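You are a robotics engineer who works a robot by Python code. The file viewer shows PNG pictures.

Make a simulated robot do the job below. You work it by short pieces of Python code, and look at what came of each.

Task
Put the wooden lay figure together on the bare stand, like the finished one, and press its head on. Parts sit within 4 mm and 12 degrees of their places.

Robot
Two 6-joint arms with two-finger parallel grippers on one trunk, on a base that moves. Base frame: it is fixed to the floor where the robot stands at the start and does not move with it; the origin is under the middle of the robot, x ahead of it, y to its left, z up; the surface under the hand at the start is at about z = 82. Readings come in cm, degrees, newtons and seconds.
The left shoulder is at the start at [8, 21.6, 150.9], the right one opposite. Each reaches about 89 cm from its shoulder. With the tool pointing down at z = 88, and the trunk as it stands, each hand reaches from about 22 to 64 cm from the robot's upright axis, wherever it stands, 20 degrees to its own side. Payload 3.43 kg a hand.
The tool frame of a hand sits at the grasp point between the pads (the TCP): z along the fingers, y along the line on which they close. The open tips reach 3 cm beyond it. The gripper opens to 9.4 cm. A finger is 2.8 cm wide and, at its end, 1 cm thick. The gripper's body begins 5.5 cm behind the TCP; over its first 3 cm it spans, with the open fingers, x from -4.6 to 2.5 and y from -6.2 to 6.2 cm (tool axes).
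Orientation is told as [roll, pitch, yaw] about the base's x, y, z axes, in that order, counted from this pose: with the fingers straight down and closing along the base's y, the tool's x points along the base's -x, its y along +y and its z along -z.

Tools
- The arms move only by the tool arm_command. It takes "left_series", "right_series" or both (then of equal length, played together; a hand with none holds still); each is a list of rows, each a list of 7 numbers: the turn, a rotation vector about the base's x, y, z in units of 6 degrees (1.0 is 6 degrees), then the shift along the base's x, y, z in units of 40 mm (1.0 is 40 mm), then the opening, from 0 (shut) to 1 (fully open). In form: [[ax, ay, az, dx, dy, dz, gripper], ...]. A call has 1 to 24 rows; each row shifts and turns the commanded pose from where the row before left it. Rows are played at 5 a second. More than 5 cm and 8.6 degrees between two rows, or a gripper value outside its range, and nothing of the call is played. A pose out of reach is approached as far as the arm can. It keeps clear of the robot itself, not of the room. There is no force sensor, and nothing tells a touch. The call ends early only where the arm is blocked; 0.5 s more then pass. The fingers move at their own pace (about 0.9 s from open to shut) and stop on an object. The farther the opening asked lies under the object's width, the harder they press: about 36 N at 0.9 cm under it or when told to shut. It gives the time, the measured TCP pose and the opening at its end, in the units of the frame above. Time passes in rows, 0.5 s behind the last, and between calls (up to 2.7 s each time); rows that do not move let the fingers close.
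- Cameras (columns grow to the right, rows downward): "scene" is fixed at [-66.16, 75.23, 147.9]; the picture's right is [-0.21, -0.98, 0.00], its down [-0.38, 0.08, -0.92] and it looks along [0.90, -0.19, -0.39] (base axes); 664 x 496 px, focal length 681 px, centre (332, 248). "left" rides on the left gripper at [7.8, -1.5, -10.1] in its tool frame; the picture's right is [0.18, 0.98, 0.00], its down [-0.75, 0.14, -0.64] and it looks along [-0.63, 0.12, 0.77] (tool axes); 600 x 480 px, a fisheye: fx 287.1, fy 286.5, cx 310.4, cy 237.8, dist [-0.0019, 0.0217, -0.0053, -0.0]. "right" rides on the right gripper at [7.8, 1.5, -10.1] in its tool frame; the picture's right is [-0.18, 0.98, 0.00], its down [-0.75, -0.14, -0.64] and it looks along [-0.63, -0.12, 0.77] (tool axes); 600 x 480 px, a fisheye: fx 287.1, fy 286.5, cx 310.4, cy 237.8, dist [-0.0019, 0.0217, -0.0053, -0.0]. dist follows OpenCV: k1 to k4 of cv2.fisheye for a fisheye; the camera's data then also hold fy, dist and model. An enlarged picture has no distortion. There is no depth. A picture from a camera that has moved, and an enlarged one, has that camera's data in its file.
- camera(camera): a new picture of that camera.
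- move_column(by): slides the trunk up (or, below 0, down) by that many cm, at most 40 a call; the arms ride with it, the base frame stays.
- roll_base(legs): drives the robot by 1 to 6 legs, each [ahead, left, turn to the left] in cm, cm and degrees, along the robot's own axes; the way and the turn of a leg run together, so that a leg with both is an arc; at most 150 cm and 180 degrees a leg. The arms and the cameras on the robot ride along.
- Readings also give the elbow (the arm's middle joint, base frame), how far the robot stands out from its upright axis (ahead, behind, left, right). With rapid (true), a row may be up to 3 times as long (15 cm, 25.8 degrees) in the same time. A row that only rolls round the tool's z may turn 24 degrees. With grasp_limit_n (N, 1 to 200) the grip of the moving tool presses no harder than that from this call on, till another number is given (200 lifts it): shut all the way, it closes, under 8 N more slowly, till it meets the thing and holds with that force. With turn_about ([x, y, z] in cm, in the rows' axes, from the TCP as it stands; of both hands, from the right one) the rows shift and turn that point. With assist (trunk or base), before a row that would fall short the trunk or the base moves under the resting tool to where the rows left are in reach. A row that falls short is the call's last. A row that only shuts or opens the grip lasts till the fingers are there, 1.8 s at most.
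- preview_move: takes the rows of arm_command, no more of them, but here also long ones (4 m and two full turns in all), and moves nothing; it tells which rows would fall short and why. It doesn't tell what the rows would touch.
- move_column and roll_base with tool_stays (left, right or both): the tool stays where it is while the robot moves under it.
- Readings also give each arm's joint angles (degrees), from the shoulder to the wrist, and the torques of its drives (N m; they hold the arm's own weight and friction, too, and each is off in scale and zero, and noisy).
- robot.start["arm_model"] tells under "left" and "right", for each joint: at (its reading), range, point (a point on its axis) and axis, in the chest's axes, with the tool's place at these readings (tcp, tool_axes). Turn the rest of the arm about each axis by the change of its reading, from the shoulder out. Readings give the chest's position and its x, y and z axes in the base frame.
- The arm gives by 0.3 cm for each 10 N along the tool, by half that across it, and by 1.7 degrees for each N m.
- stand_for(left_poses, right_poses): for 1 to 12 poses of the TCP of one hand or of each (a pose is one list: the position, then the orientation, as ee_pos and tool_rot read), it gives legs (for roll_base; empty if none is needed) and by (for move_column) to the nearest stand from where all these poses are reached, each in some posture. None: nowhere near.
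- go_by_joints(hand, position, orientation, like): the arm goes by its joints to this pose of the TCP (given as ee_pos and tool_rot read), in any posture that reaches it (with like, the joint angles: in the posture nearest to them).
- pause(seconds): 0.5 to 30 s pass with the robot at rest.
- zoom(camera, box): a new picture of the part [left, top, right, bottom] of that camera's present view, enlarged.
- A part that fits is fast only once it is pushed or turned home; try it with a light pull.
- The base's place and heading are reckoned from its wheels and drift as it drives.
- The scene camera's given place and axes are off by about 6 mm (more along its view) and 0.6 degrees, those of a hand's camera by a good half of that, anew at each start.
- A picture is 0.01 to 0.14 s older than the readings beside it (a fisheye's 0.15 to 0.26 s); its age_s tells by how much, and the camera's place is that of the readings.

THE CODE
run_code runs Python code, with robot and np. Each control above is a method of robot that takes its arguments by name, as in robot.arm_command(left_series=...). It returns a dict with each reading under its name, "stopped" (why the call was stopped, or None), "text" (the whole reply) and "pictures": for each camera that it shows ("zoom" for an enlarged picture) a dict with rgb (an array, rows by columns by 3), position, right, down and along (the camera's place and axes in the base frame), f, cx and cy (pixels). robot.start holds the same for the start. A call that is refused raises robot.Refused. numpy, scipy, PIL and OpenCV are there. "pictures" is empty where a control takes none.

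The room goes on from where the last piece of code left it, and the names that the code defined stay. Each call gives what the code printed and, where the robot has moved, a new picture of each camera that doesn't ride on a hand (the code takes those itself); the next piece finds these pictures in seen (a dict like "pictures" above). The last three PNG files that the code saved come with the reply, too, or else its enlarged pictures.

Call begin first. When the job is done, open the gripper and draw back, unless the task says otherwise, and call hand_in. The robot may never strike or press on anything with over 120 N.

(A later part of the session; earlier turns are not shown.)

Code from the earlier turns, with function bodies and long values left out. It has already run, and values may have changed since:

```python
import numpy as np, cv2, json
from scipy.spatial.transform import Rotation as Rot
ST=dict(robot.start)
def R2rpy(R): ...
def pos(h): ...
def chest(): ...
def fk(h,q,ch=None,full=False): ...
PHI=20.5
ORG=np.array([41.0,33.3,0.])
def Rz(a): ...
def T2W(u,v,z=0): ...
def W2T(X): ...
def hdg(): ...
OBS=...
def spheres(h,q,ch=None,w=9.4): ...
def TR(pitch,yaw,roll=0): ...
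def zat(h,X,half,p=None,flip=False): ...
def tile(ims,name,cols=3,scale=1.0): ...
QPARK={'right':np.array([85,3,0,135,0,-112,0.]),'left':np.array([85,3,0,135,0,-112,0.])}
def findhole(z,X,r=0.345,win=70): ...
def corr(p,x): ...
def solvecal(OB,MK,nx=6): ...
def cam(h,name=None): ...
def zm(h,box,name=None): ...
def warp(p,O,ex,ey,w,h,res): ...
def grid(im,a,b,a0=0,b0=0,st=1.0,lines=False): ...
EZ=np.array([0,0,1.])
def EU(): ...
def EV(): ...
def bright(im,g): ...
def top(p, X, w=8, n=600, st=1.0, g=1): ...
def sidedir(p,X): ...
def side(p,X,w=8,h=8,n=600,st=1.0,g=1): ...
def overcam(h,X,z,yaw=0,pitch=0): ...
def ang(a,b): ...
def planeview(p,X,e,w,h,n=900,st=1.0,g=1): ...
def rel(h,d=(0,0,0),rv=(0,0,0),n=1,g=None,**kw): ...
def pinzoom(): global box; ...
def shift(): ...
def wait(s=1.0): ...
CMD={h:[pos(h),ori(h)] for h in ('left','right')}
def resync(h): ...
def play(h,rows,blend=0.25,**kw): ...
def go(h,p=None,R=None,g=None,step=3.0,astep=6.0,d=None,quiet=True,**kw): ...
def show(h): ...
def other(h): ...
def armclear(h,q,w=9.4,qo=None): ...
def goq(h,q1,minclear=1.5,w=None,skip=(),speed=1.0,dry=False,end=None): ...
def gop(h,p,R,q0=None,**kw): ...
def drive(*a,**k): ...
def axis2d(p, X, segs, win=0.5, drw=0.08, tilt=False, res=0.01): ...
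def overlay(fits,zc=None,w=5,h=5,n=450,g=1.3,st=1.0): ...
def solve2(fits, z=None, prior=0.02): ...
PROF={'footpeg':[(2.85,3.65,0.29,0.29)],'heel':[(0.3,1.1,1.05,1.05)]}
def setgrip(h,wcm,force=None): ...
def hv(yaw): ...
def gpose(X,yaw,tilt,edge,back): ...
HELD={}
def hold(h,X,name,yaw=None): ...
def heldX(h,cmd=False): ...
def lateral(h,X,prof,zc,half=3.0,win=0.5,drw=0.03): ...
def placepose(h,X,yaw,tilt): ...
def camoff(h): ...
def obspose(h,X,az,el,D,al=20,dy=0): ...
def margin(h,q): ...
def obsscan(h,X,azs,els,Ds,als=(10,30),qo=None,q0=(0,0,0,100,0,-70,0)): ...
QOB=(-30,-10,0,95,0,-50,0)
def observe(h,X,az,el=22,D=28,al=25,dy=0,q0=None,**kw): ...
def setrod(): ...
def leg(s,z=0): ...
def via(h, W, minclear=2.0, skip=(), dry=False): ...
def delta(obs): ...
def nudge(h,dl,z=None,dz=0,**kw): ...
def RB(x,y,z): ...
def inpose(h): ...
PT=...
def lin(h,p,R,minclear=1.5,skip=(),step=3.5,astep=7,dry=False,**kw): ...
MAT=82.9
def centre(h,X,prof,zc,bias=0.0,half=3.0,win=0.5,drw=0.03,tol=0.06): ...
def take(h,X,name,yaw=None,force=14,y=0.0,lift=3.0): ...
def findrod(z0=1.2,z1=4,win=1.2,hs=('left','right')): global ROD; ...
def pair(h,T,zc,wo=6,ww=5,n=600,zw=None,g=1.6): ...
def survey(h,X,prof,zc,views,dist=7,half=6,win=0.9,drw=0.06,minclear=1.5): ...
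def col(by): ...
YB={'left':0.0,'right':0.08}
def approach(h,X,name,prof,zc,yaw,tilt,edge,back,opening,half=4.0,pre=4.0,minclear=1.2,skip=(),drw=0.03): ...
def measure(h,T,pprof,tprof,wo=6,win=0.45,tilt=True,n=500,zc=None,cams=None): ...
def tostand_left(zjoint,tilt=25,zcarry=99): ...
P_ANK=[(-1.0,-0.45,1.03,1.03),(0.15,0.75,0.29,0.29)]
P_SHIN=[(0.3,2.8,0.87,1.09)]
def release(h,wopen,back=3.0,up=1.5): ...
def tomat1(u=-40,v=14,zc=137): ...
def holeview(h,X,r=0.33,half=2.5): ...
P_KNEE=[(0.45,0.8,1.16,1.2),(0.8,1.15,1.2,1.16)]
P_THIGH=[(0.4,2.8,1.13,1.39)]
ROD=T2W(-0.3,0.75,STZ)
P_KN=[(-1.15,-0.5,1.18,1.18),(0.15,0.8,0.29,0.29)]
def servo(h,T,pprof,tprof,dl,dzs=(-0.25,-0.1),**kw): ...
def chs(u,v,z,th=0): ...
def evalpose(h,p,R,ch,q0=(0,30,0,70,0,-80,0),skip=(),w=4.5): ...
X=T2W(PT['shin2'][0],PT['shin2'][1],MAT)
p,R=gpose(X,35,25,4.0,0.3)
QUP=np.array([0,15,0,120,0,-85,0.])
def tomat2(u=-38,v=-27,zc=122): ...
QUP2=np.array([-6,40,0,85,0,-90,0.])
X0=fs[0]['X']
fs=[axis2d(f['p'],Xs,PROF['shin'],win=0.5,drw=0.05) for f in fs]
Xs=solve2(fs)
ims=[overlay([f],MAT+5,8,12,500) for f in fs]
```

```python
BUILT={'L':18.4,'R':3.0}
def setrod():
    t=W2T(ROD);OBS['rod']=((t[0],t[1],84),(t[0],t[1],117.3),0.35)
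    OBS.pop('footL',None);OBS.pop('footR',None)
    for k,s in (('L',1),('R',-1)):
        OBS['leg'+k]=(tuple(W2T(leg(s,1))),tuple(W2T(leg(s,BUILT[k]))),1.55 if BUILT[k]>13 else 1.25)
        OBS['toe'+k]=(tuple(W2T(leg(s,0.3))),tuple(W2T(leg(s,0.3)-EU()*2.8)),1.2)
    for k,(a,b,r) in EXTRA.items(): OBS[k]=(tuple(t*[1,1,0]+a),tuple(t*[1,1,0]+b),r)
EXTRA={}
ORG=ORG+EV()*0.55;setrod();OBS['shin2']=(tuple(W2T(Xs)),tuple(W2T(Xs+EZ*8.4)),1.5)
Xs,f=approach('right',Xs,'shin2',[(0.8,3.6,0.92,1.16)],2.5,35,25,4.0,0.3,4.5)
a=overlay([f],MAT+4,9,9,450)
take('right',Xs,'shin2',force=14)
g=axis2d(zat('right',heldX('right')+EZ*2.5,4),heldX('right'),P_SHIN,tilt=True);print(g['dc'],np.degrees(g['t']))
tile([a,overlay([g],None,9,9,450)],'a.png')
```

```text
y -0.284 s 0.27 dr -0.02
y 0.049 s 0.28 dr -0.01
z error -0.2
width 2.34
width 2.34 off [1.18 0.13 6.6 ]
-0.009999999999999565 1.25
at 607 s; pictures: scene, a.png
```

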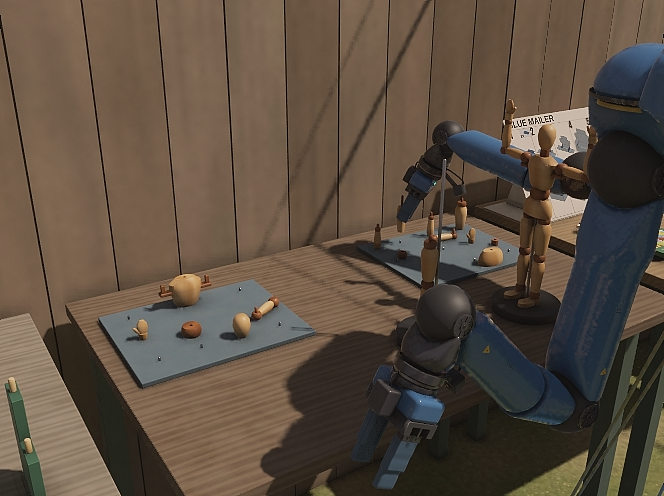

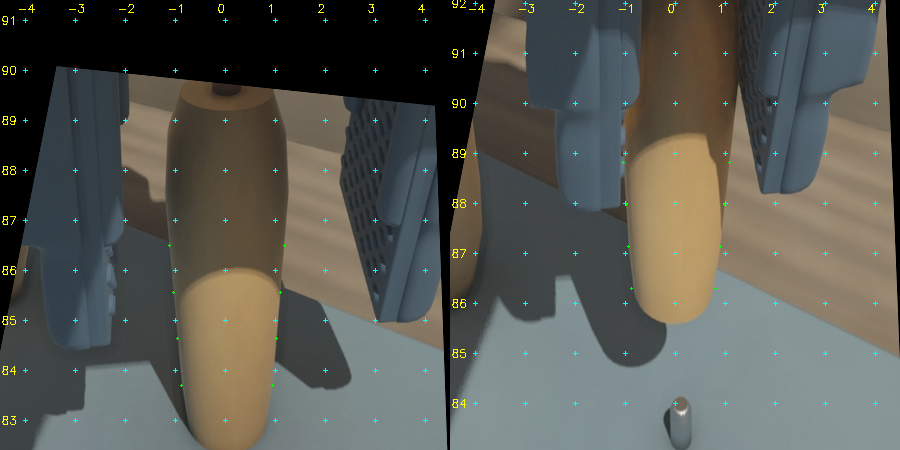

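```python
_spheres=spheres
def spheres(h,q,ch=None,w=9.4):
    S=_spheres(h,q,ch,w)
    if HELD.get(h) and HELD[h].get('sph'):
        p,R=fk(h,q,ch)
        for o,r in HELD[h]['sph']: S.append((p+R@o,r,'held'))
    return S
def heldshape(h,L): HELD[h]['sph']=[(HELD[h]['off']+HELD[h]['up']*z,r) for z,r in L]
HELD['left']=None
_release=release
def release(h,*a,**k):
    _release(h,*a,**k);HELD[h]=dict(HELD[h],sph=None)
heldshape('right',[(0.8,0.9),(2.5,1.1)])
def frommat2(tilt):
    go('right',d=[0,0,5])
    col(150.8-chest()[0][2])
    goq('right',QUP2);goq('right',QUP)
    drive(-64,W2T(chest()[0])[1])
    goq('right',[0,-10,0,125,0,-85,0]);lin('right',inpose('right')[0]+EZ*3,TR(tilt,45))
    drive(-64,5.5);drive(-52,5.5)
    goq('left',[30,0,0,125,0,-100,0]);gop('left',T2W(-16,24,102),TR(35,-15),QOB)
frommat2(25)
lin('right',T2W(-16,-5,101),TR(25,80))
lin('right',T2W(-9,-5,101),TR(25,90))
observe('left',ROD*[1,1,0]+EZ*88,-25,18,28,25)
tile(findrod(5,8,win=0.9),'b.png')
```

```text
chest z 150.61
drive [[-24.8, 0.2, 0.0]] (14.7, 'poster/held')
base at [-64.22 -27.1  150.53] 20.47557178831767
drive [[-0.0, 32.7, 0.0]] (17.8, 'figarms/body')
base at [-64.08   5.66 150.51] 20.08394479673875
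drive [[12.1, 0.0, 0.0]] (10.2, 'figarms/body')
base at [-51.79   5.45 150.44] 19.888145555424632
rod [-0.76  0.86 84.18] [-0.46, -0.67] [0.23, 0.23]
at 643 s; pictures: scene, b.png
```

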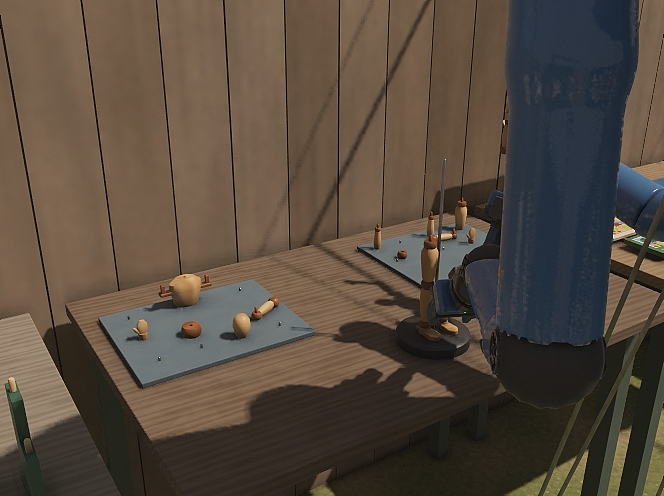

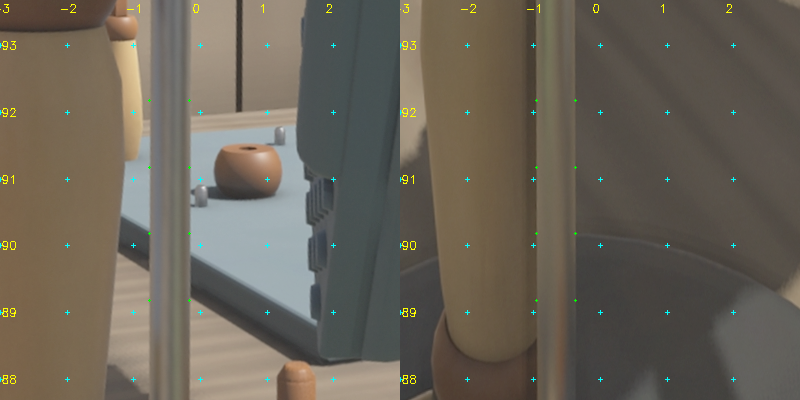

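```python
def recenter():
    global ORG
    d=ROD-T2W(-0.4,0.1,ROD[2]);ORG=ORG+d*[1,1,0];setrod()
recenter();setgrip('left',9.4)
T=leg(-1,2.75)
lin('right',*placepose('right',T+EZ*4.0-EV()*0.8,90,25),minclear=0.8)
go('right',*placepose('right',T+EZ*1.9,90,25),step=1)
dl,Xt,fp=measure('right',T,P_SHIN,P_ANK,wo=7)
```

```text
left part 0.06 (s 0.35 dr -0.01 tilt -0.8) peg 0.01 (s 0.25)
right part -0.00 (s 0.28 dr -0.02 tilt 1.2) peg 0.19 (s 0.20)
delta uv [-0.19  0.05] read-cmd [0.11 0.04 0.05] gap 1.97
at 648 s; pictures: scene, a.png
```

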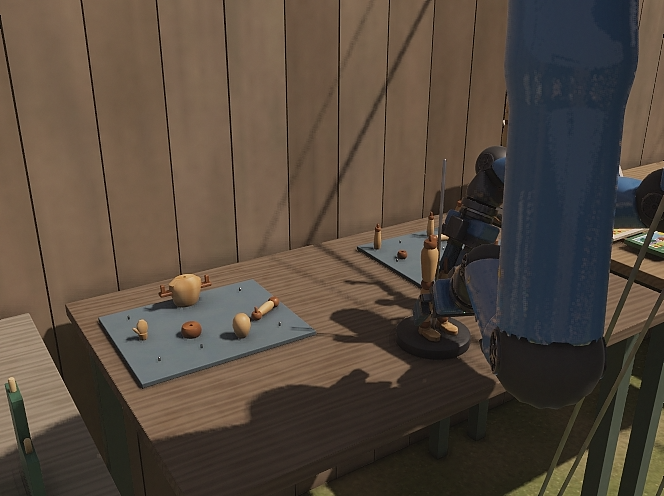

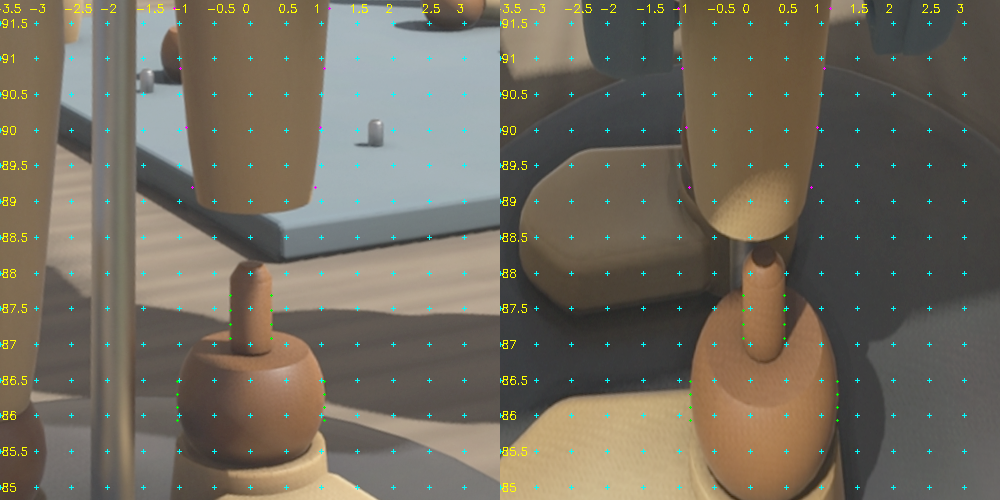

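```python
def untilt(h,fp,gain=1.0,about=None):
    A=np.array([f['e'][:2] for f in fp]);t=np.linalg.lstsq(A,[f['t'] for f in fp],rcond=None)[0]*gain
    rv=np.cross(np.r_[t,1],EZ);Q=Rot.from_rotvec(rv).as_matrix();X=heldX(h,True) if about is None else about
    print('untilt deg uv',np.degrees(Rz(-PHI)@np.r_[t,0])[:2])
    go(h,X+Q@(CMD[h][0]-X),Q@CMD[h][1],blend=0)
untilt('right',fp)
dl,Xt,fp=measure('right',T,P_SHIN,P_ANK,wo=7)
p,Xt,spread=servo('right',T,P_SHIN,P_ANK,dl,dzs=(-0.35,-0.15),wo=7)
assert spread<0.25
go('right',p,blend=0)
go('right',d=-EZ*0.95,step=0.15,blend=0)
dl,Xt,fp=measure('right',T,P_SHIN,P_ANK[:1],wo=7)
```

```text
untilt deg uv [1.27 0.16]
left part 0.13 (s 0.34 dr -0.01 tilt 0.0) peg 0.01 (s 0.26)
right part -0.07 (s 0.29 dr 0.01 tilt 0.2) peg 0.20 (s 0.29)
delta uv [-0.27  0.01] read-cmd [ 0.03 -0.02  0.07] gap 1.99
left part 0.03 (s 0.36 dr 0.00 tilt 0.0) peg 0.00 (s 0.26)
right part 0.18 (s 0.26 dr -0.01 tilt 0.0) peg 0.13 (s 0.28)
delta uv [ 0.04 -0.06] read-cmd [ 0.03 -0.22  0.17] gap 1.74
left part 0.08 (s 0.36 dr 0.00 tilt 0.0) peg 0.01 (s 0.26)
right part 0.25 (s 0.27 dr -0.01 tilt 0.0) peg 0.19 (s 0.27)
delta uv [ 0.04 -0.1 ] read-cmd [ 0.13 -0.07  0.05] gap 1.47
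ideal [[-0.21, -3.77], [-0.22, -3.92], [-0.13, -3.85]]
left part 0.12 (s 0.34 dr 0.00 tilt 0.0) peg 0.06 (s 0.18)
right part 0.54 (s 0.31 dr 0.01 tilt -0.2) peg 0.45 (s 0.29)
delta uv [ 0.07 -0.1 ] read-cmd [ 0.06 -0.11 -0.01] gap 0.46
at 654 s; pictures: scene, a.png
```

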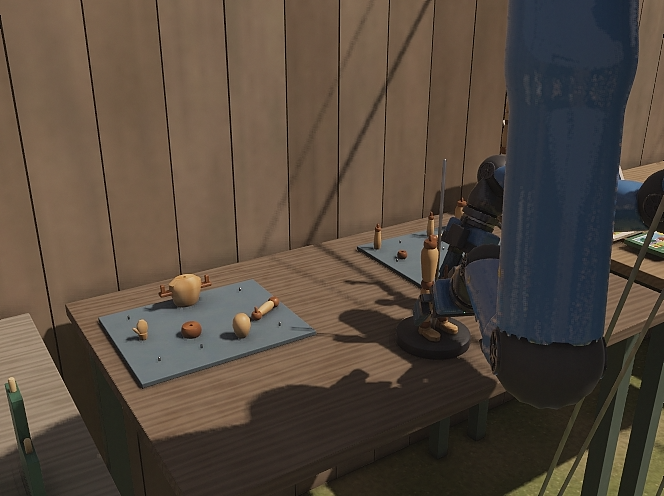

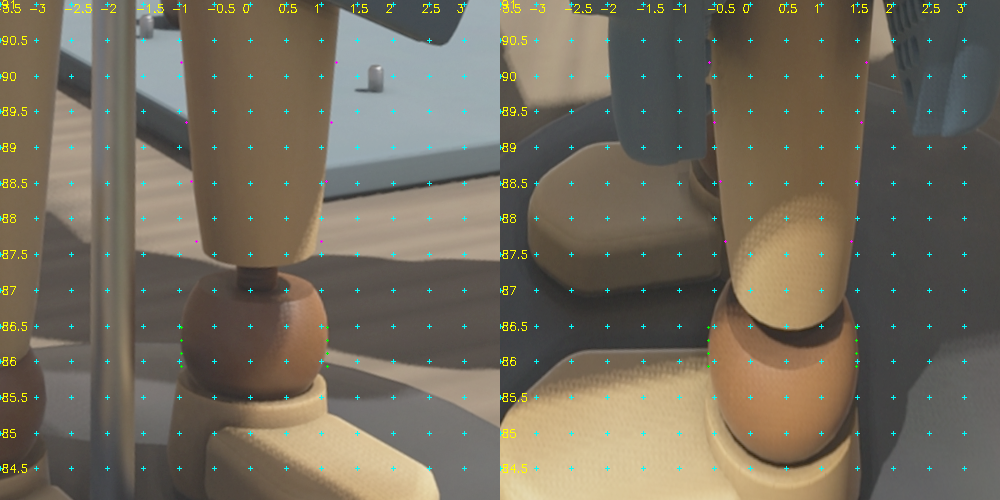

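```python
print(R2rpy(CMD['right'][1]),ST['right_tool_rot'])
go('right',d=-EZ*0.5,step=0.15,blend=0)
print(R2rpy(CMD['right'][1]),ST['right_tool_rot'])
release('right',4.2,1.5,4)
z=zat('left',T+EZ*4,7.5);f=axis2d(z,T,PROF['shin'],tilt=True);print(f['c'](0),np.degrees(f['t']))
tile([overlay([f],T[2]+3.5,14,14,700)],'a.png');show('right')
BUILT['R']=11.2;setrod()
```

```text
[ -1.38 -25.18 111.15] [-1.7, -25.0, 111.2]
[ -1.38 -25.18 111.15] [-1.7, -25.0, 111.2]
-0.06034601415056312 0.25
right T [-0.33 -5.33 97.2 ] rpy [-1.5, -25.0, 90.5] w 4.14 j [-4.5, 12.3, 0.0, 84.2, 24.9, -92.9, -84.3]
at 661 s; pictures: scene, a.png
```

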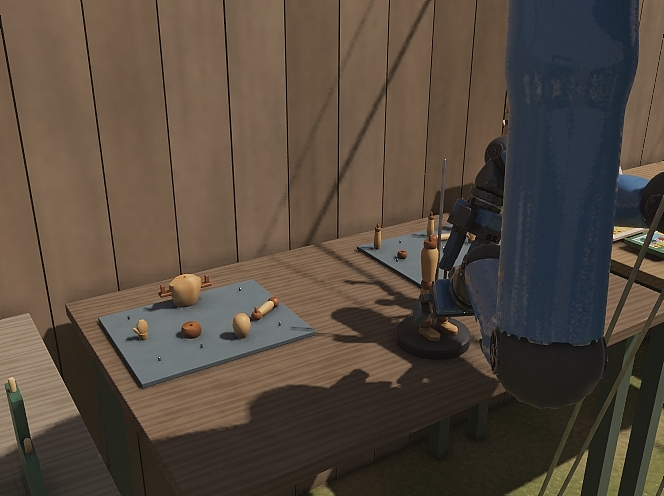

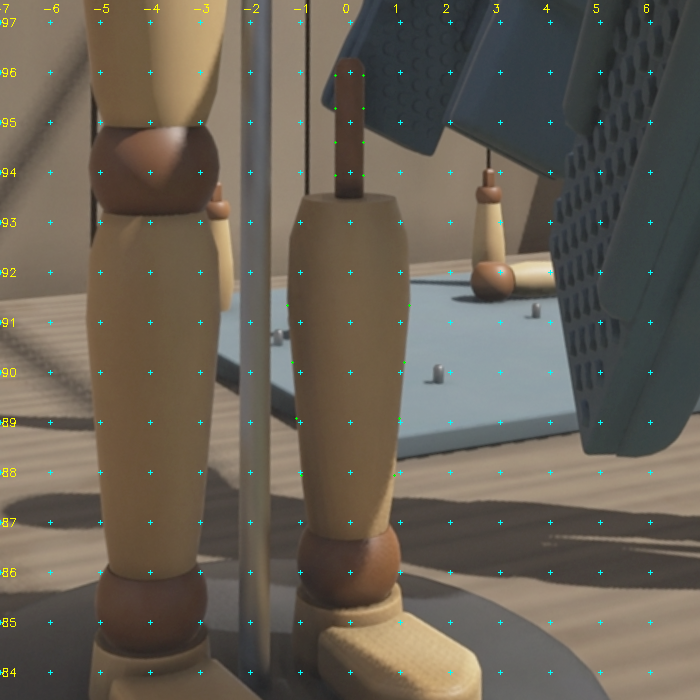

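```python
lin('right',pos('right')+EZ*3.5+EV()*0.3,TR(22,90),minclear=0.2)
lin('right',T2W(-12,-5,101),TR(22,88),minclear=1.0)
lin('right',T2W(-18,-5,101),TR(22,70))
def tomat2(u=-38,v=-27,zc=122):
    lin('left',T2W(-14,24,max(pos('left')[2],106)),TR(30,-30))
    lin('right',*inpose('right'))
    goq('left',[40,3,0,128,0,-105,0])
    drive(-62,W2T(chest()[0])[1]);drive(-62,v)
    goq('left',QPARK['left'])
    goq('right',[0,-10,0,125,0,-85,0]);goq('right',QUP)
    drive(u,v);goq('right',QUP2);col(zc-chest()[0][2])
QUP2=np.array([-6,40,0,87,0,-80,0.])
tomat2(-38,-29,124)
show('right');setgrip('right',5)
Xk=T2W(32.0,-17,MAT)
lin('right',T2W(29,-28,101),TR(30,45))
R=TR(25,58);lin('right',Xk+EZ*2-R[:,2]*8,R)
Y,z,uv=holeview('right',Xk+EZ*1.62);Xk=Y-EZ*1.62
tile([side(z,Xk+EZ,6,6,400)],'a.png')
```

```text
drive [[-10.3, -0.1, 0.0]] (9.5, 'figh1/body')
base at [-62.44   4.73 150.55] 19.890094769226323
drive [[0.4, -33.8, 0.0]] (15.8, 'figh1/body')
base at [-61.89 -27.8  150.46] 19.19053739305224
drive [[0.0, 0.0, 1.3], [24.0, -0.9, 0.0]] (13.6, 'poster/finger')
base at [-37.15 -29.04 150.55] 20.315973016559152
chest z 123.98
right T [ 38.74 -43.41 100.84] rpy [0.0, -46.9, 5.6] w 4.14 j [-6.3, 39.8, 0.0, 87.4, -0.4, -80.2, 0.4]
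hole [ 32.43 -17.87  84.52] 0.84 0.335
at 702 s; pictures: scene, a.png
```

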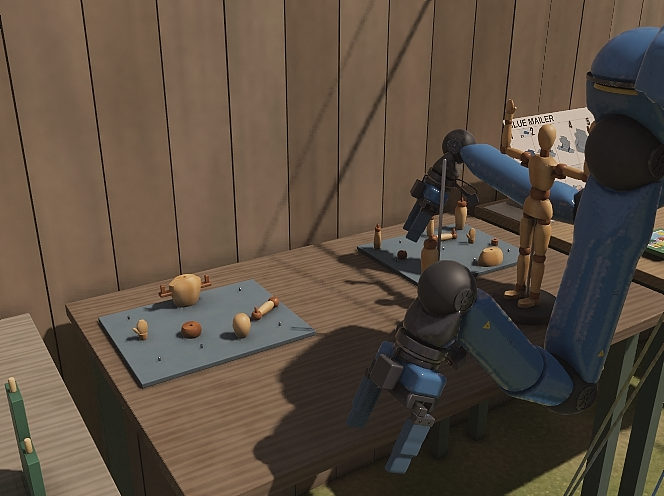

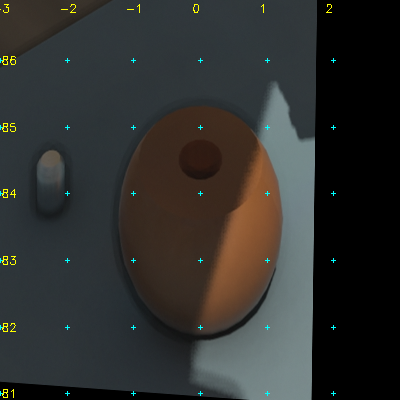

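```python
def shiftmap(X,nom):
    global ORG,ROD
    d=(np.array(X)-T2W(nom[0],nom[1],X[2]))*[1,1,0];ORG=ORG+d;ROD=ROD+d;setrod();print('map shifted',Rz(-PHI)@d)
shiftmap(Xk,(32,-17))
Xk,f=approach('right',Xk,'knee2',P_KNEE,0.8,72,30,0.58,-0.65,3.5,half=3,drw=0.04)
tile([overlay([f],MAT+1,6,6,500,g=1.6)],'a.png');show('right')
```

```text
map shifted [ 0.43 -0.87  0.  ]
y 0.175 s 0.16 dr 0.02
y 0.128 s 0.18 dr 0.02
y -0.086 s 0.18 dr 0.02
y -0.118 s 0.15 dr 0.02
z error 0.12
right T [ 31.76 -17.94  86.57] rpy [0.2, -30.0, 72.2] w 3.49 j [-21.0, 51.4, 0.0, 45.2, 23.7, -78.0, -52.6]
at 711 s; pictures: scene, a.png
```

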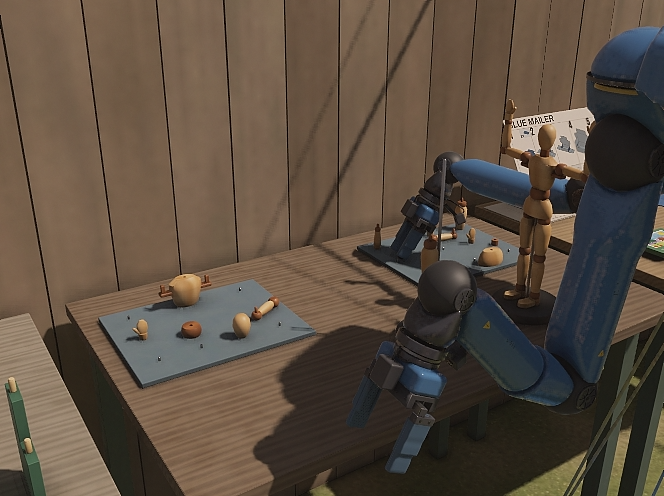

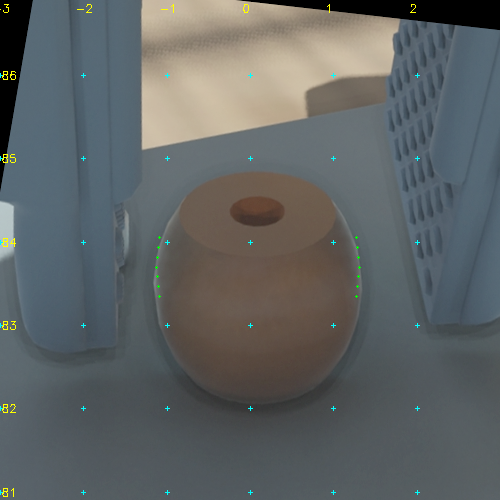

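```python
R=CMD['right'][1]
p=pos('right')-EZ*0.22-R[:,1]*0.08;go('right',p,blend=0)
f,Xk,y=centre('right',Xk,P_KNEE,0.8,YB['right'],3,win=0.35,drw=0.04);print(y,pos('right')-p)
take('right',Xk-EZ*0.1,'knee2',force=12,lift=4,y=0.08)
X=heldX('right');z=zat('right',X+EZ*0.8,3)
tile([overlay([f],MAT+1,5,5,450,g=1.6),side(z,X+EZ*0.8,5,5,450,g=1.4)],'a.png')
```

```text
0.3564368316280206 [ 0.18 -0.09  0.11]
width 2.28
width 2.28 off [0.88 0.49 3.71]
at 718 s; pictures: scene, a.png
```

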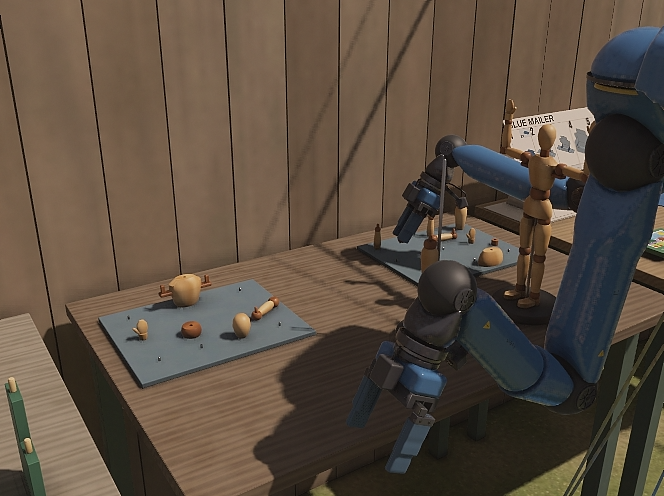

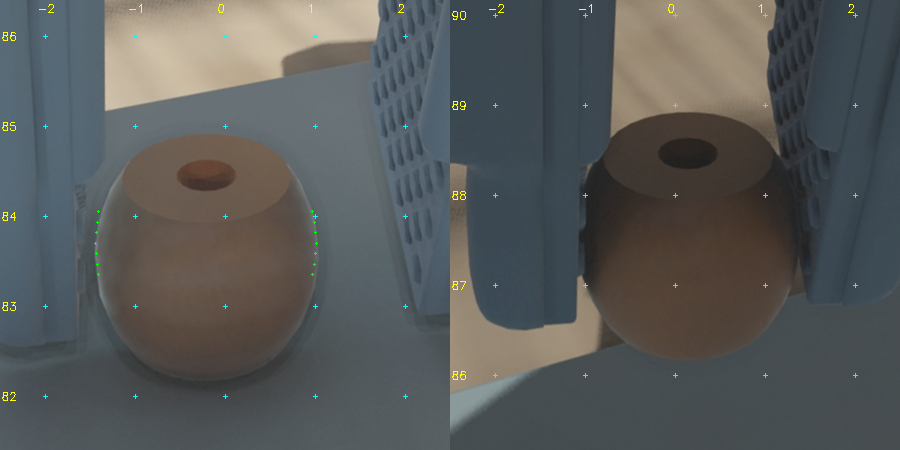

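```python
YB['right']=0.0;HELD['right']['off'][1]=-0.05;heldshape('right',[(0.8,1.2)])
def frommat2(tilt,z=103):
    go('right',d=[0,0,5])
    col(150.8-chest()[0][2])
    goq('right',QUP2);goq('right',QUP)
    drive(-64,W2T(chest()[0])[1])
    goq('right',[0,-10,0,125,0,-85,0]);lin('right',inpose('right')[0]+EZ*3,TR(tilt,45))
    drive(-64,5.5);drive(-52,5.5)
    goq('left',[30,0,0,125,0,-100,0]);gop('left',T2W(-16,24,102),TR(35,-15),QOB)
frommat2(30)
lin('right',T2W(-17,-4,103),TR(30,80))
lin('right',T2W(-10,-4,103),TR(30,90))
observe('left',ROD*[1,1,0]+EZ*96,-25,18,28,25)
tile(findrod(13,16,win=1.5),'b.png')
```

```text
chest z 150.46
drive [[-26.2, -0.1, 0.0]] (13.1, 'poster/finger')
base at [-63.63 -28.09 150.45] 20.102055461397175
drive [[-0.8, 33.6, 0.0]] (18.1, 'figarms/body')
base at [-64.01   6.34 150.49] 20.2978642271746
drive [[11.9, -0.8, 0.0]] (10.5, 'figh1/body')
base at [-52.83   5.37 150.41] 20.310599721437924
rod [-0.61  0.62 84.18] [-0.38, -0.47] [0.23, 0.31]
at 755 s; pictures: scene, b.png
```

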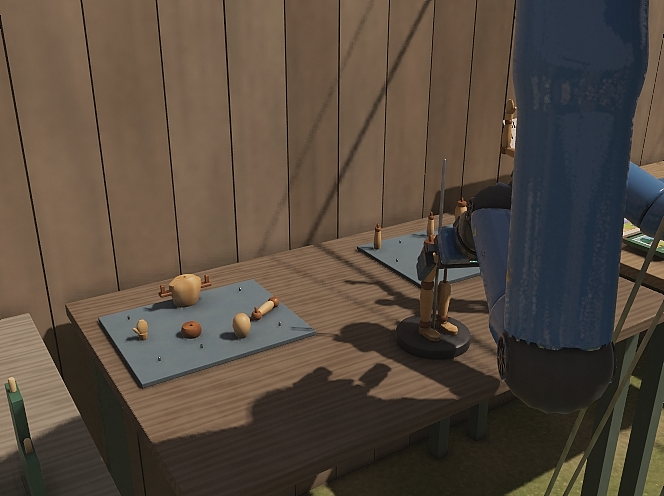

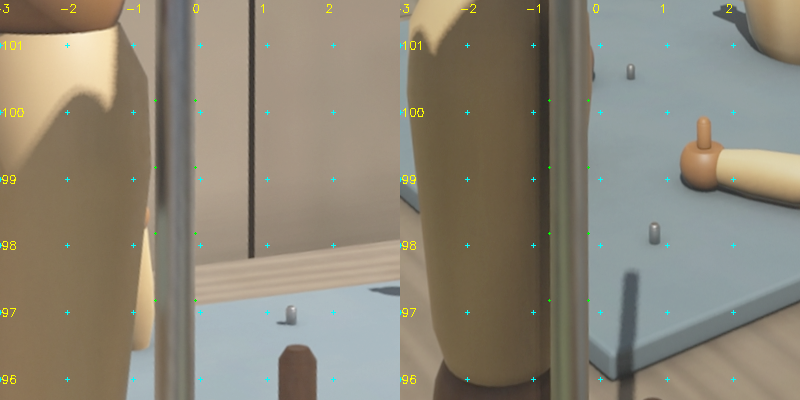

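```python
recenter()
T=leg(-1,9.38)
lin('right',*placepose('right',T+EZ*5.2-EV()*0.8,90,30),minclear=0.7)
go('right',*placepose('right',T+EZ*3.4,90,30),step=1)
o,w=pair('right',T,3.2,5,5,n=600)
```

```text
held [-0.41 -2.06 97.02] T [-0.4  -2.01 93.56] read-cmd [-0.   -0.04  0.04]
at 758 s; pictures: scene, a.png
```

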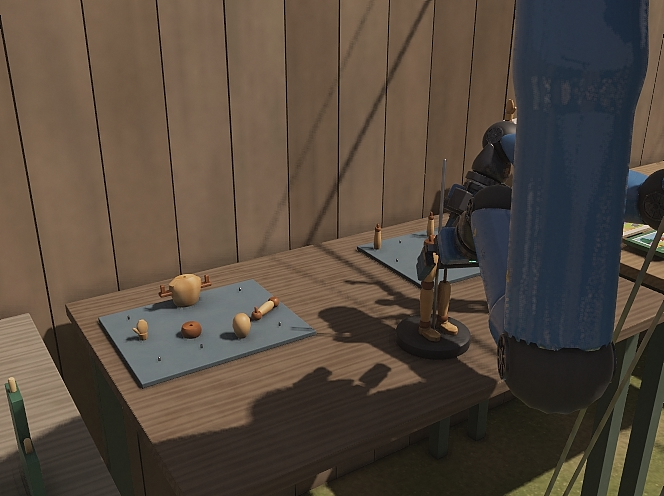

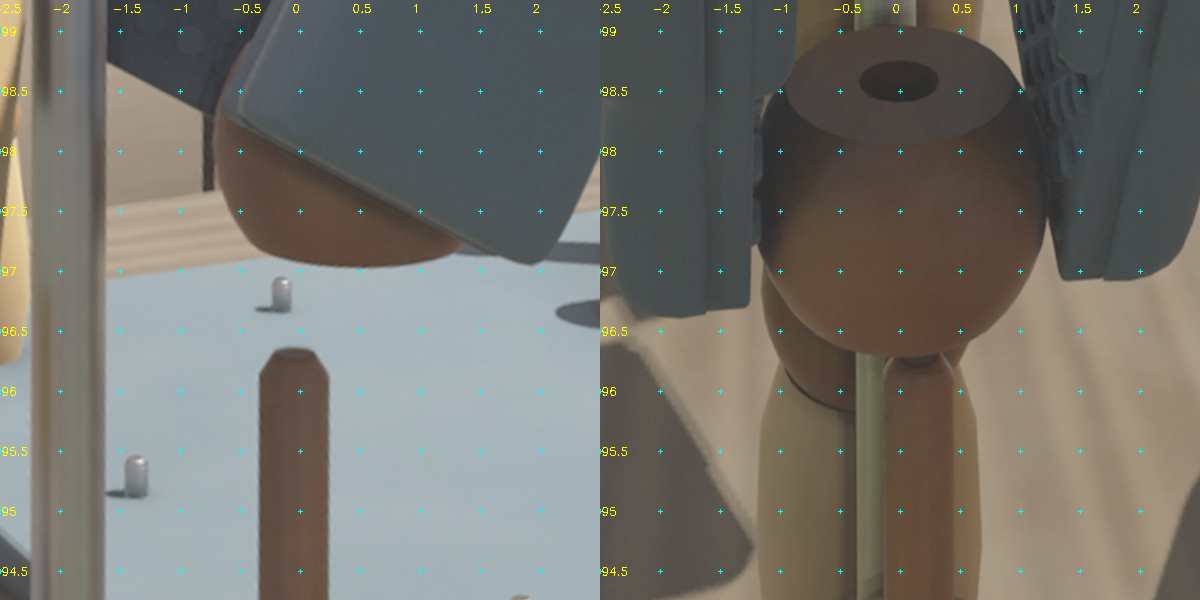

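```python
dl=delta([(o,T,0.54),(w,T,-0.17)]);print(Rz(-PHI)@dl);e1=pos('right')-dl
nudge('right',dl,dz=-0.45)
o,w=pair('right',T,3.2,5,5,n=600)
```

```text
[-0.23 -0.49  0.  ]
held [-0.29 -1.5  96.53] T [-0.4  -2.01 93.56] read-cmd [-0.1   0.06  0.  ]
at 759 s; pictures: scene, a.png
```

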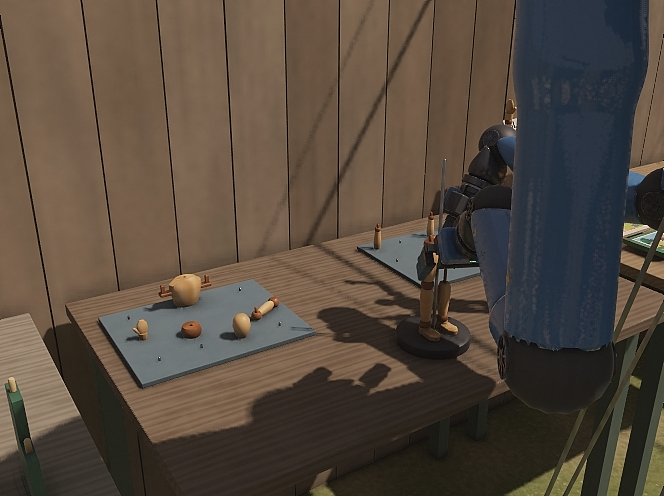

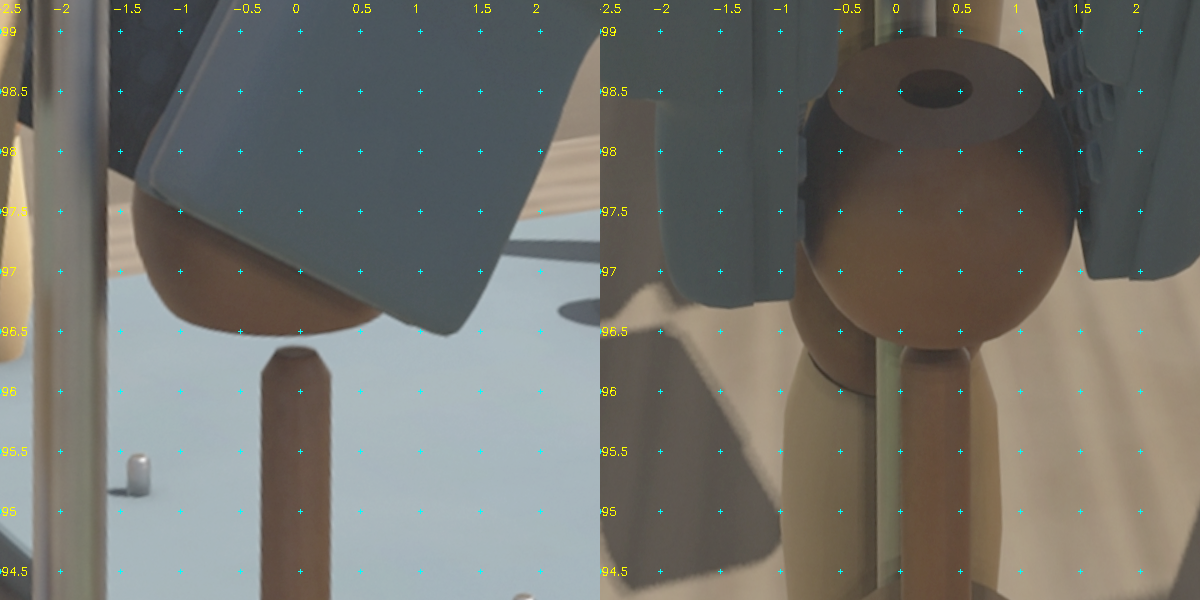

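```python
dl=delta([(o,T,-0.165),(w,T,0.0)]);print(Rz(-PHI)@dl);e2=pos('right')-dl;print(W2T(e1),W2T(e2))
p=(e1+2*e2)/3;p[2]=CMD['right'][0][2]-0.15;go('right',p,blend=0)
go('right',d=-EZ*0.95,step=0.15,blend=0)
o,w=pair('right',T,2.5,5,5,n=450)
```

```text
[0.02 0.18 0.  ]
[ -0.23  -2.66 100.67] [ -0.35  -2.78 100.18]
held [-0.28 -1.6  95.35] T [-0.4  -2.01 93.56] read-cmd [-0.02  0.04 -0.08]
at 763 s; pictures: scene, a.png
```

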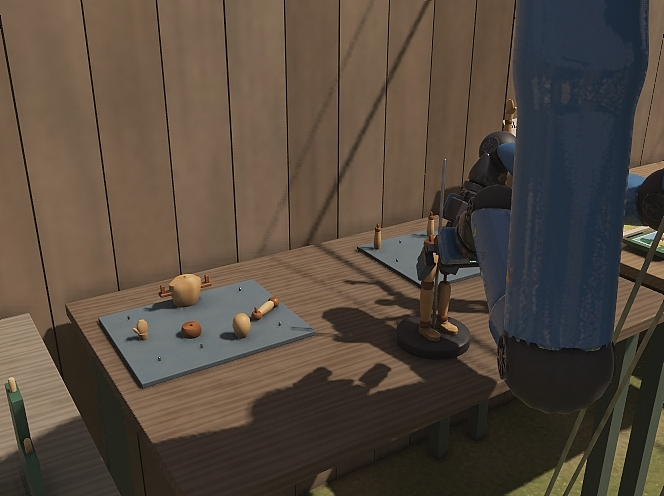

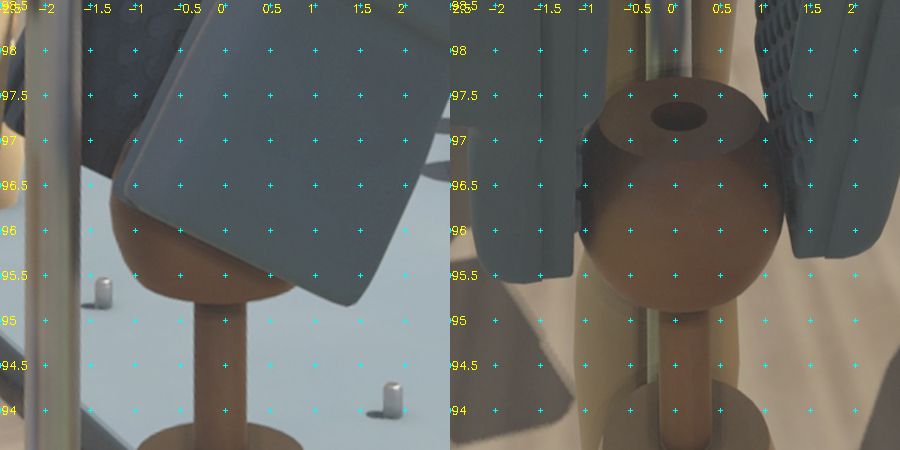

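```python
go('right',d=-EZ*1.9,step=0.25,blend=0)
release('right',3.8,1.6,4.2)
a=side(zat('left',T+EZ*1,3.5),T+EZ*1,6,6,450,g=1.5,st=0.5)
lin('right',T2W(-12,-4.6,102),TR(28,88),minclear=0.3)
lin('right',T2W(-18,-5,102),TR(25,70))
tomat2(-38,-27,124)
setgrip('right',7)
R=TR(20,10);Xn=T2W(26.5,-41.8,84.34);lin('right',Xn-R[:,2]*12,R)
Y,z,uv=holeview('right',Xn,0.34,half=3.5);shiftmap(Y,(26.5,-41.8))
Xt=T2W(39.9,-42.2,MAT)
Xt,fs=survey('right',Xt,[(0.8,4.2,1.2,1.55),(6.7,7.2,1.18,1.18)],7.5,[(-20,25),(35,25)],dist=9,win=1.0)
tile([a]+[overlay([f],MAT+4.5,8,11,450) for f in fs],'a.png')
```

```text
drive [[-9.8, -0.0, 0.0]] (10.2, 'figh1/body')
base at [-62.95   4.92 150.45] 20.3776629060016
drive [[0.6, -31.9, 0.0]] (16.2, 'figarms/body')
base at [-61.79 -27.45 150.46] 20.493679023931932
drive [[23.7, 0.2, 0.0]] (13.9, 'poster/finger')
base at [-38.41 -27.11 150.41] 20.341445241732583
chest z 124.06
Traceback (most recent call last):
  File "code107", line 9, in <module>
    R=TR(20,10);Xn=T2W(26.5,-41.8,84.34);lin('right',Xn-R[:,2]*12,R)
                                         ~~~^^^^^^^^^^^^^^^^^^^^^^^^
  File "code65", line 11, in lin
    if e>0.05: raise RuntimeError('unreachable at %.2f %s %.2f'%(s,q,e))
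               ^^^^^^^^^^^^^^^^^^^^^^^^^^^^^^^^^^^^^^^^^^^^^^^^^^^^^^^^^
RuntimeError: unreachable at 1.00 [  -6.35   29.53    0.    106.33    1.46 -115.     -2.94] 0.39
at 805 s; pictures: scene, 1337_zoom.png
```

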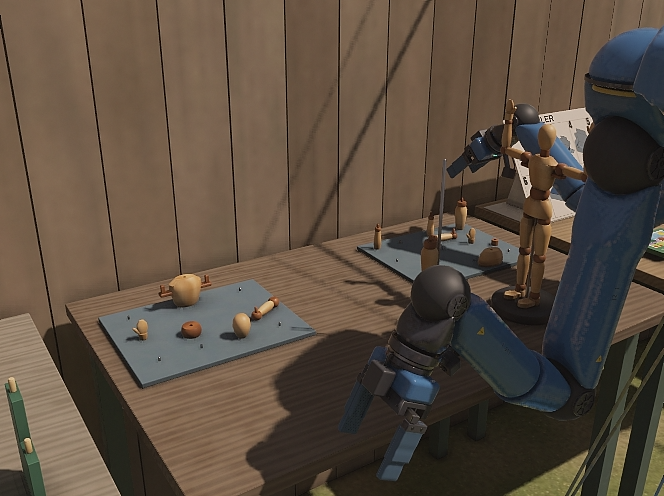

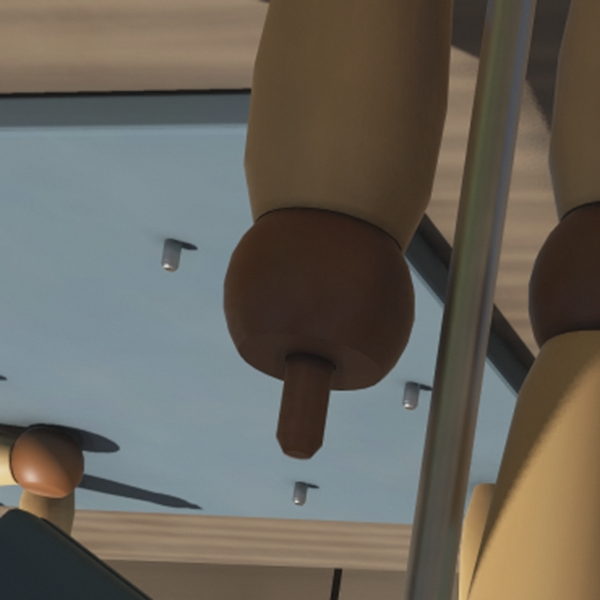

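```python
R=TR(30,5);lin('right',Xn-R[:,2]*11+EU()*3,R)
Y,z,uv=holeview('right',Xn,0.34,half=3.5);shiftmap(Y,(26.5,-41.8))
Xt=T2W(39.9,-42.2,MAT)
Xt,fs=survey('right',Xt,[(0.8,4.2,1.2,1.55),(6.7,7.2,1.18,1.18)],7.5,[(-20,30),(35,30)],dist=9,win=1.0)
tile([side(z,Y,5,5,450)]+[overlay([f],MAT+4.5,8,11,450) for f in fs],'a.png')
```

```text
hole [ 26.7  -42.13  84.34] 0.98 0.337
map shifted [ 0.2  -0.33  0.  ]
[ 39.46 -41.91  82.9 ] [(-0.08, 0.06, 0.15), (-0.47, 0.03, 0.27)]
at 812 s; pictures: scene, a.png
```

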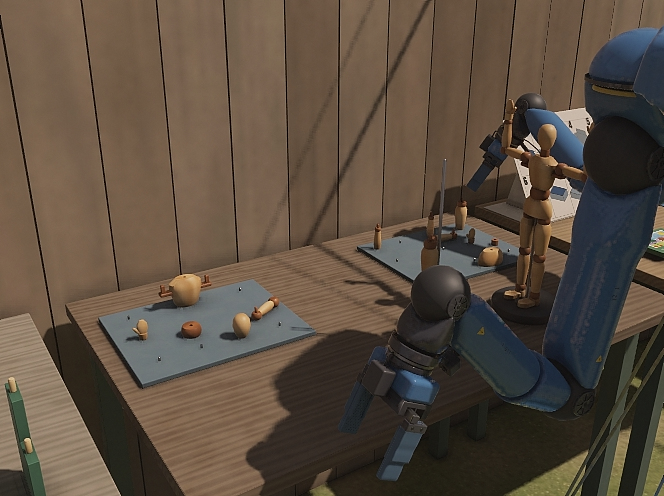

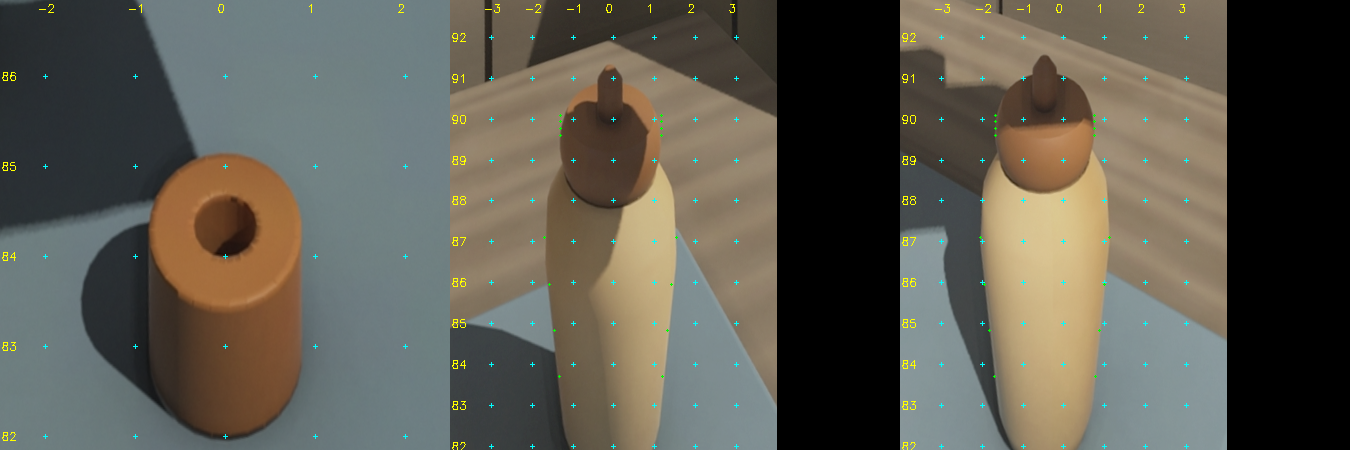

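```python
Xt,f=approach('right',Xt,'thigh2',[(0.8,3.4,1.18,1.44)],2.5,3,25,3.9,0.3,5.2,drw=0.05)
a=overlay([f],MAT+4,9,9,400)
take('right',Xt,'thigh2',force=14,lift=3);heldshape('right',[(1.0,1.1),(3,1.4)])
frommat2(25)
lin('right',T2W(-17,-4.5,105),TR(25,80))
lin('right',T2W(-10,-4.5,105),TR(25,90))
observe('left',ROD*[1,1,0]+EZ*97,-25,18,28,25)
tile([a]+findrod(13,16,win=1.5),'b.png')
```

```text
y -0.249 s 0.28 dr 0.03
y 0.301 s 0.3 dr 0.01
y -0.314 s 0.29 dr -0.01
y 0.133 s 0.3 dr 0.01
z error 0.03
width 2.96
width 2.96 off [1.2  0.31 6.68]
chest z 150.34
drive [[-25.5, -0.1, 0.0]] (14.2, 'poster/held')
base at [-63.27 -26.76 150.43] 20.029610839542528
drive [[-1.4, 32.2, 0.0]] (17.6, 'figarms/body')
base at [-64.08   4.87 150.59] 20.12016579283529
drive [[12.1, 0.7, 0.0]] (10.2, 'figarms/body')
base at [-52.57   5.38 150.52] 20.158359852752657
rod [-0.38  0.22 84.18] [-0.12, -0.05] [0.22, 0.3]
at 862 s; pictures: scene, b.png
```

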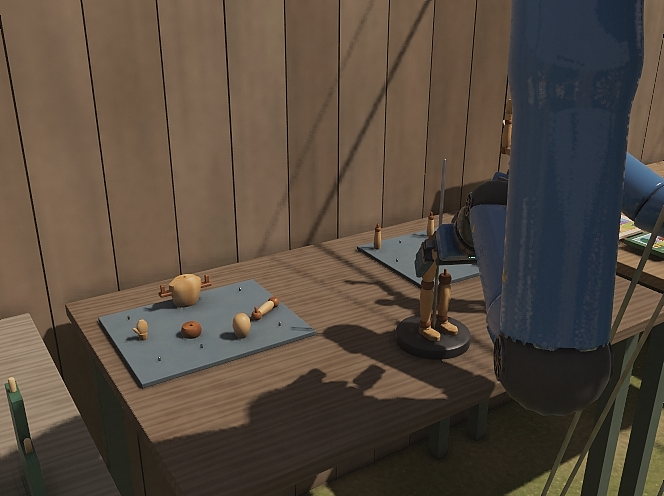

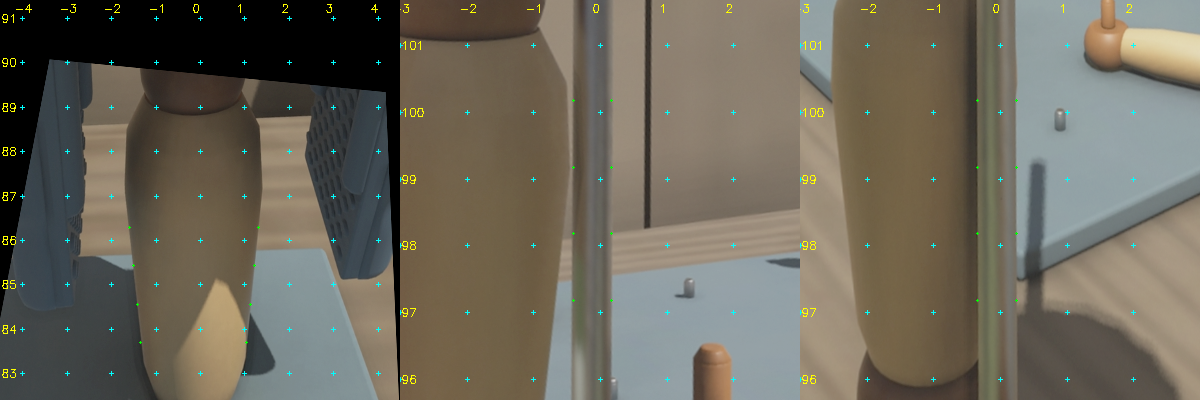

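```python
recenter()
T=leg(-1,11.0)
lin('right',*placepose('right',T+EZ*3.0-EV()*1.0,90,25),minclear=0.4)
go('right',*placepose('right',T+EZ*1.9-EV()*0.25,90,25),step=1)
dl,Xt,fp=measure('right',T,P_THIGH,P_KN,wo=7,win=0.6)
```

```text
left part 0.41 (s 0.21 dr -0.01 tilt -0.5) peg -0.06 (s 0.35)
right part 0.03 (s 0.23 dr 0.01 tilt 1.0) peg 0.07 (s 0.20)
delta uv [-0.1  -0.49] read-cmd [ 0.03  0.07 -0.02] gap 1.87
at 866 s; pictures: scene, a.png
```

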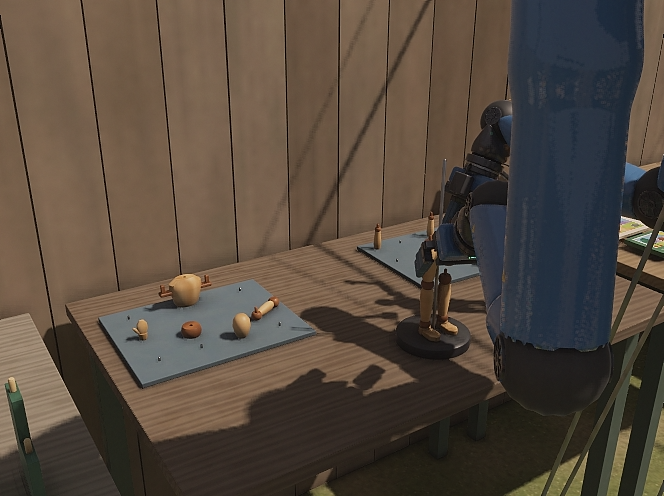

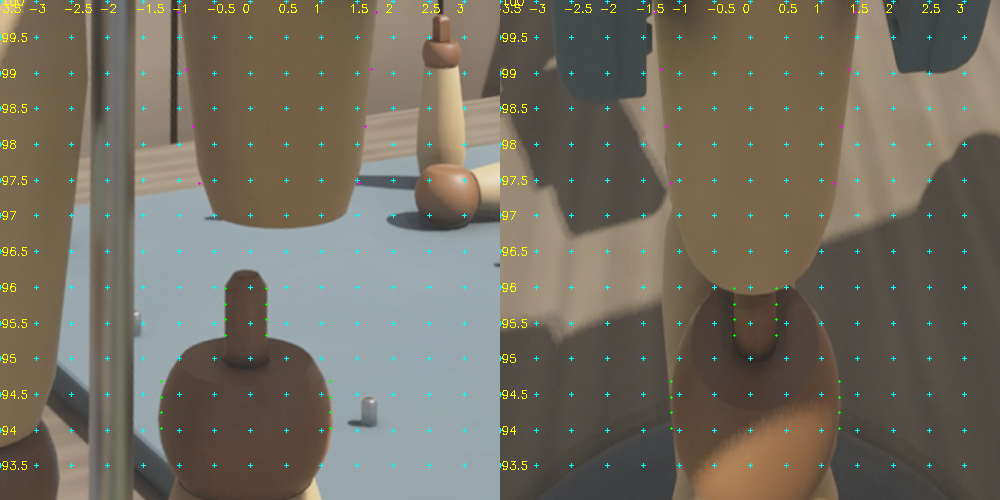

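```python
untilt('right',fp,0.8)
dl,Xt,fp=measure('right',T,P_THIGH,P_KN,wo=7,win=0.6)
p,Xt,spread=servo('right',T,P_THIGH,P_KN,dl,dzs=(-0.3,-0.15,-0.1),wo=7)
assert spread<0.25
go('right',p,blend=0)
go('right',d=-EZ*0.95,step=0.15,blend=0)
dl,Xt,fp=measure('right',T,P_THIGH,P_KN[:1],wo=7)
```

```text
untilt deg uv [0.8 0. ]
left part 0.47 (s 0.21 dr -0.01 tilt 0.2) peg -0.07 (s 0.35)
right part 0.03 (s 0.22 dr 0.02 tilt 0.5) peg 0.07 (s 0.19)
delta uv [-0.11 -0.55] read-cmd [ 0.15 -0.02 -0.02] gap 1.87
left part -0.11 (s 0.20 dr -0.02 tilt 0.0) peg -0.06 (s 0.36)
right part 0.21 (s 0.19 dr 0.04 tilt 0.5) peg 0.05 (s 0.22)
delta uv [ 0.16 -0.03] read-cmd [ 0.06  0.08 -0.03] gap 1.56
left part -0.11 (s 0.22 dr -0.01 tilt 0.0) peg -0.05 (s 0.35)
right part 0.11 (s 0.21 dr -0.01 tilt -0.8) peg 0.00 (s 0.21)
delta uv [0.11 0.01] read-cmd [ 0.04 -0.13  0.01] gap 1.45
left part -0.03 (s 0.23 dr -0.01 tilt 0.0) peg -0.05 (s 0.36)
right part 0.13 (s 0.20 dr -0.02 tilt 1.0) peg 0.17 (s 0.19)
delta uv [-0.04 -0.  ] read-cmd [ 0.01 -0.06 -0.05] gap 1.29
ideal [[-0.22, -3.43], [-0.32, -3.32], [-0.36, -3.5], [-0.26, -3.47]]
left part -0.03 (s 0.29 dr -0.02 tilt 0.0) peg -0.07 (s 0.30)
right part 0.14 (s 0.18 dr -0.03 tilt 0.5) peg 0.09 (s 0.21)
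delta uv [ 0.05 -0.07] read-cmd [-0.03 -0.05 -0.  ] gap 0.39
at 873 s; pictures: scene, a.png
```

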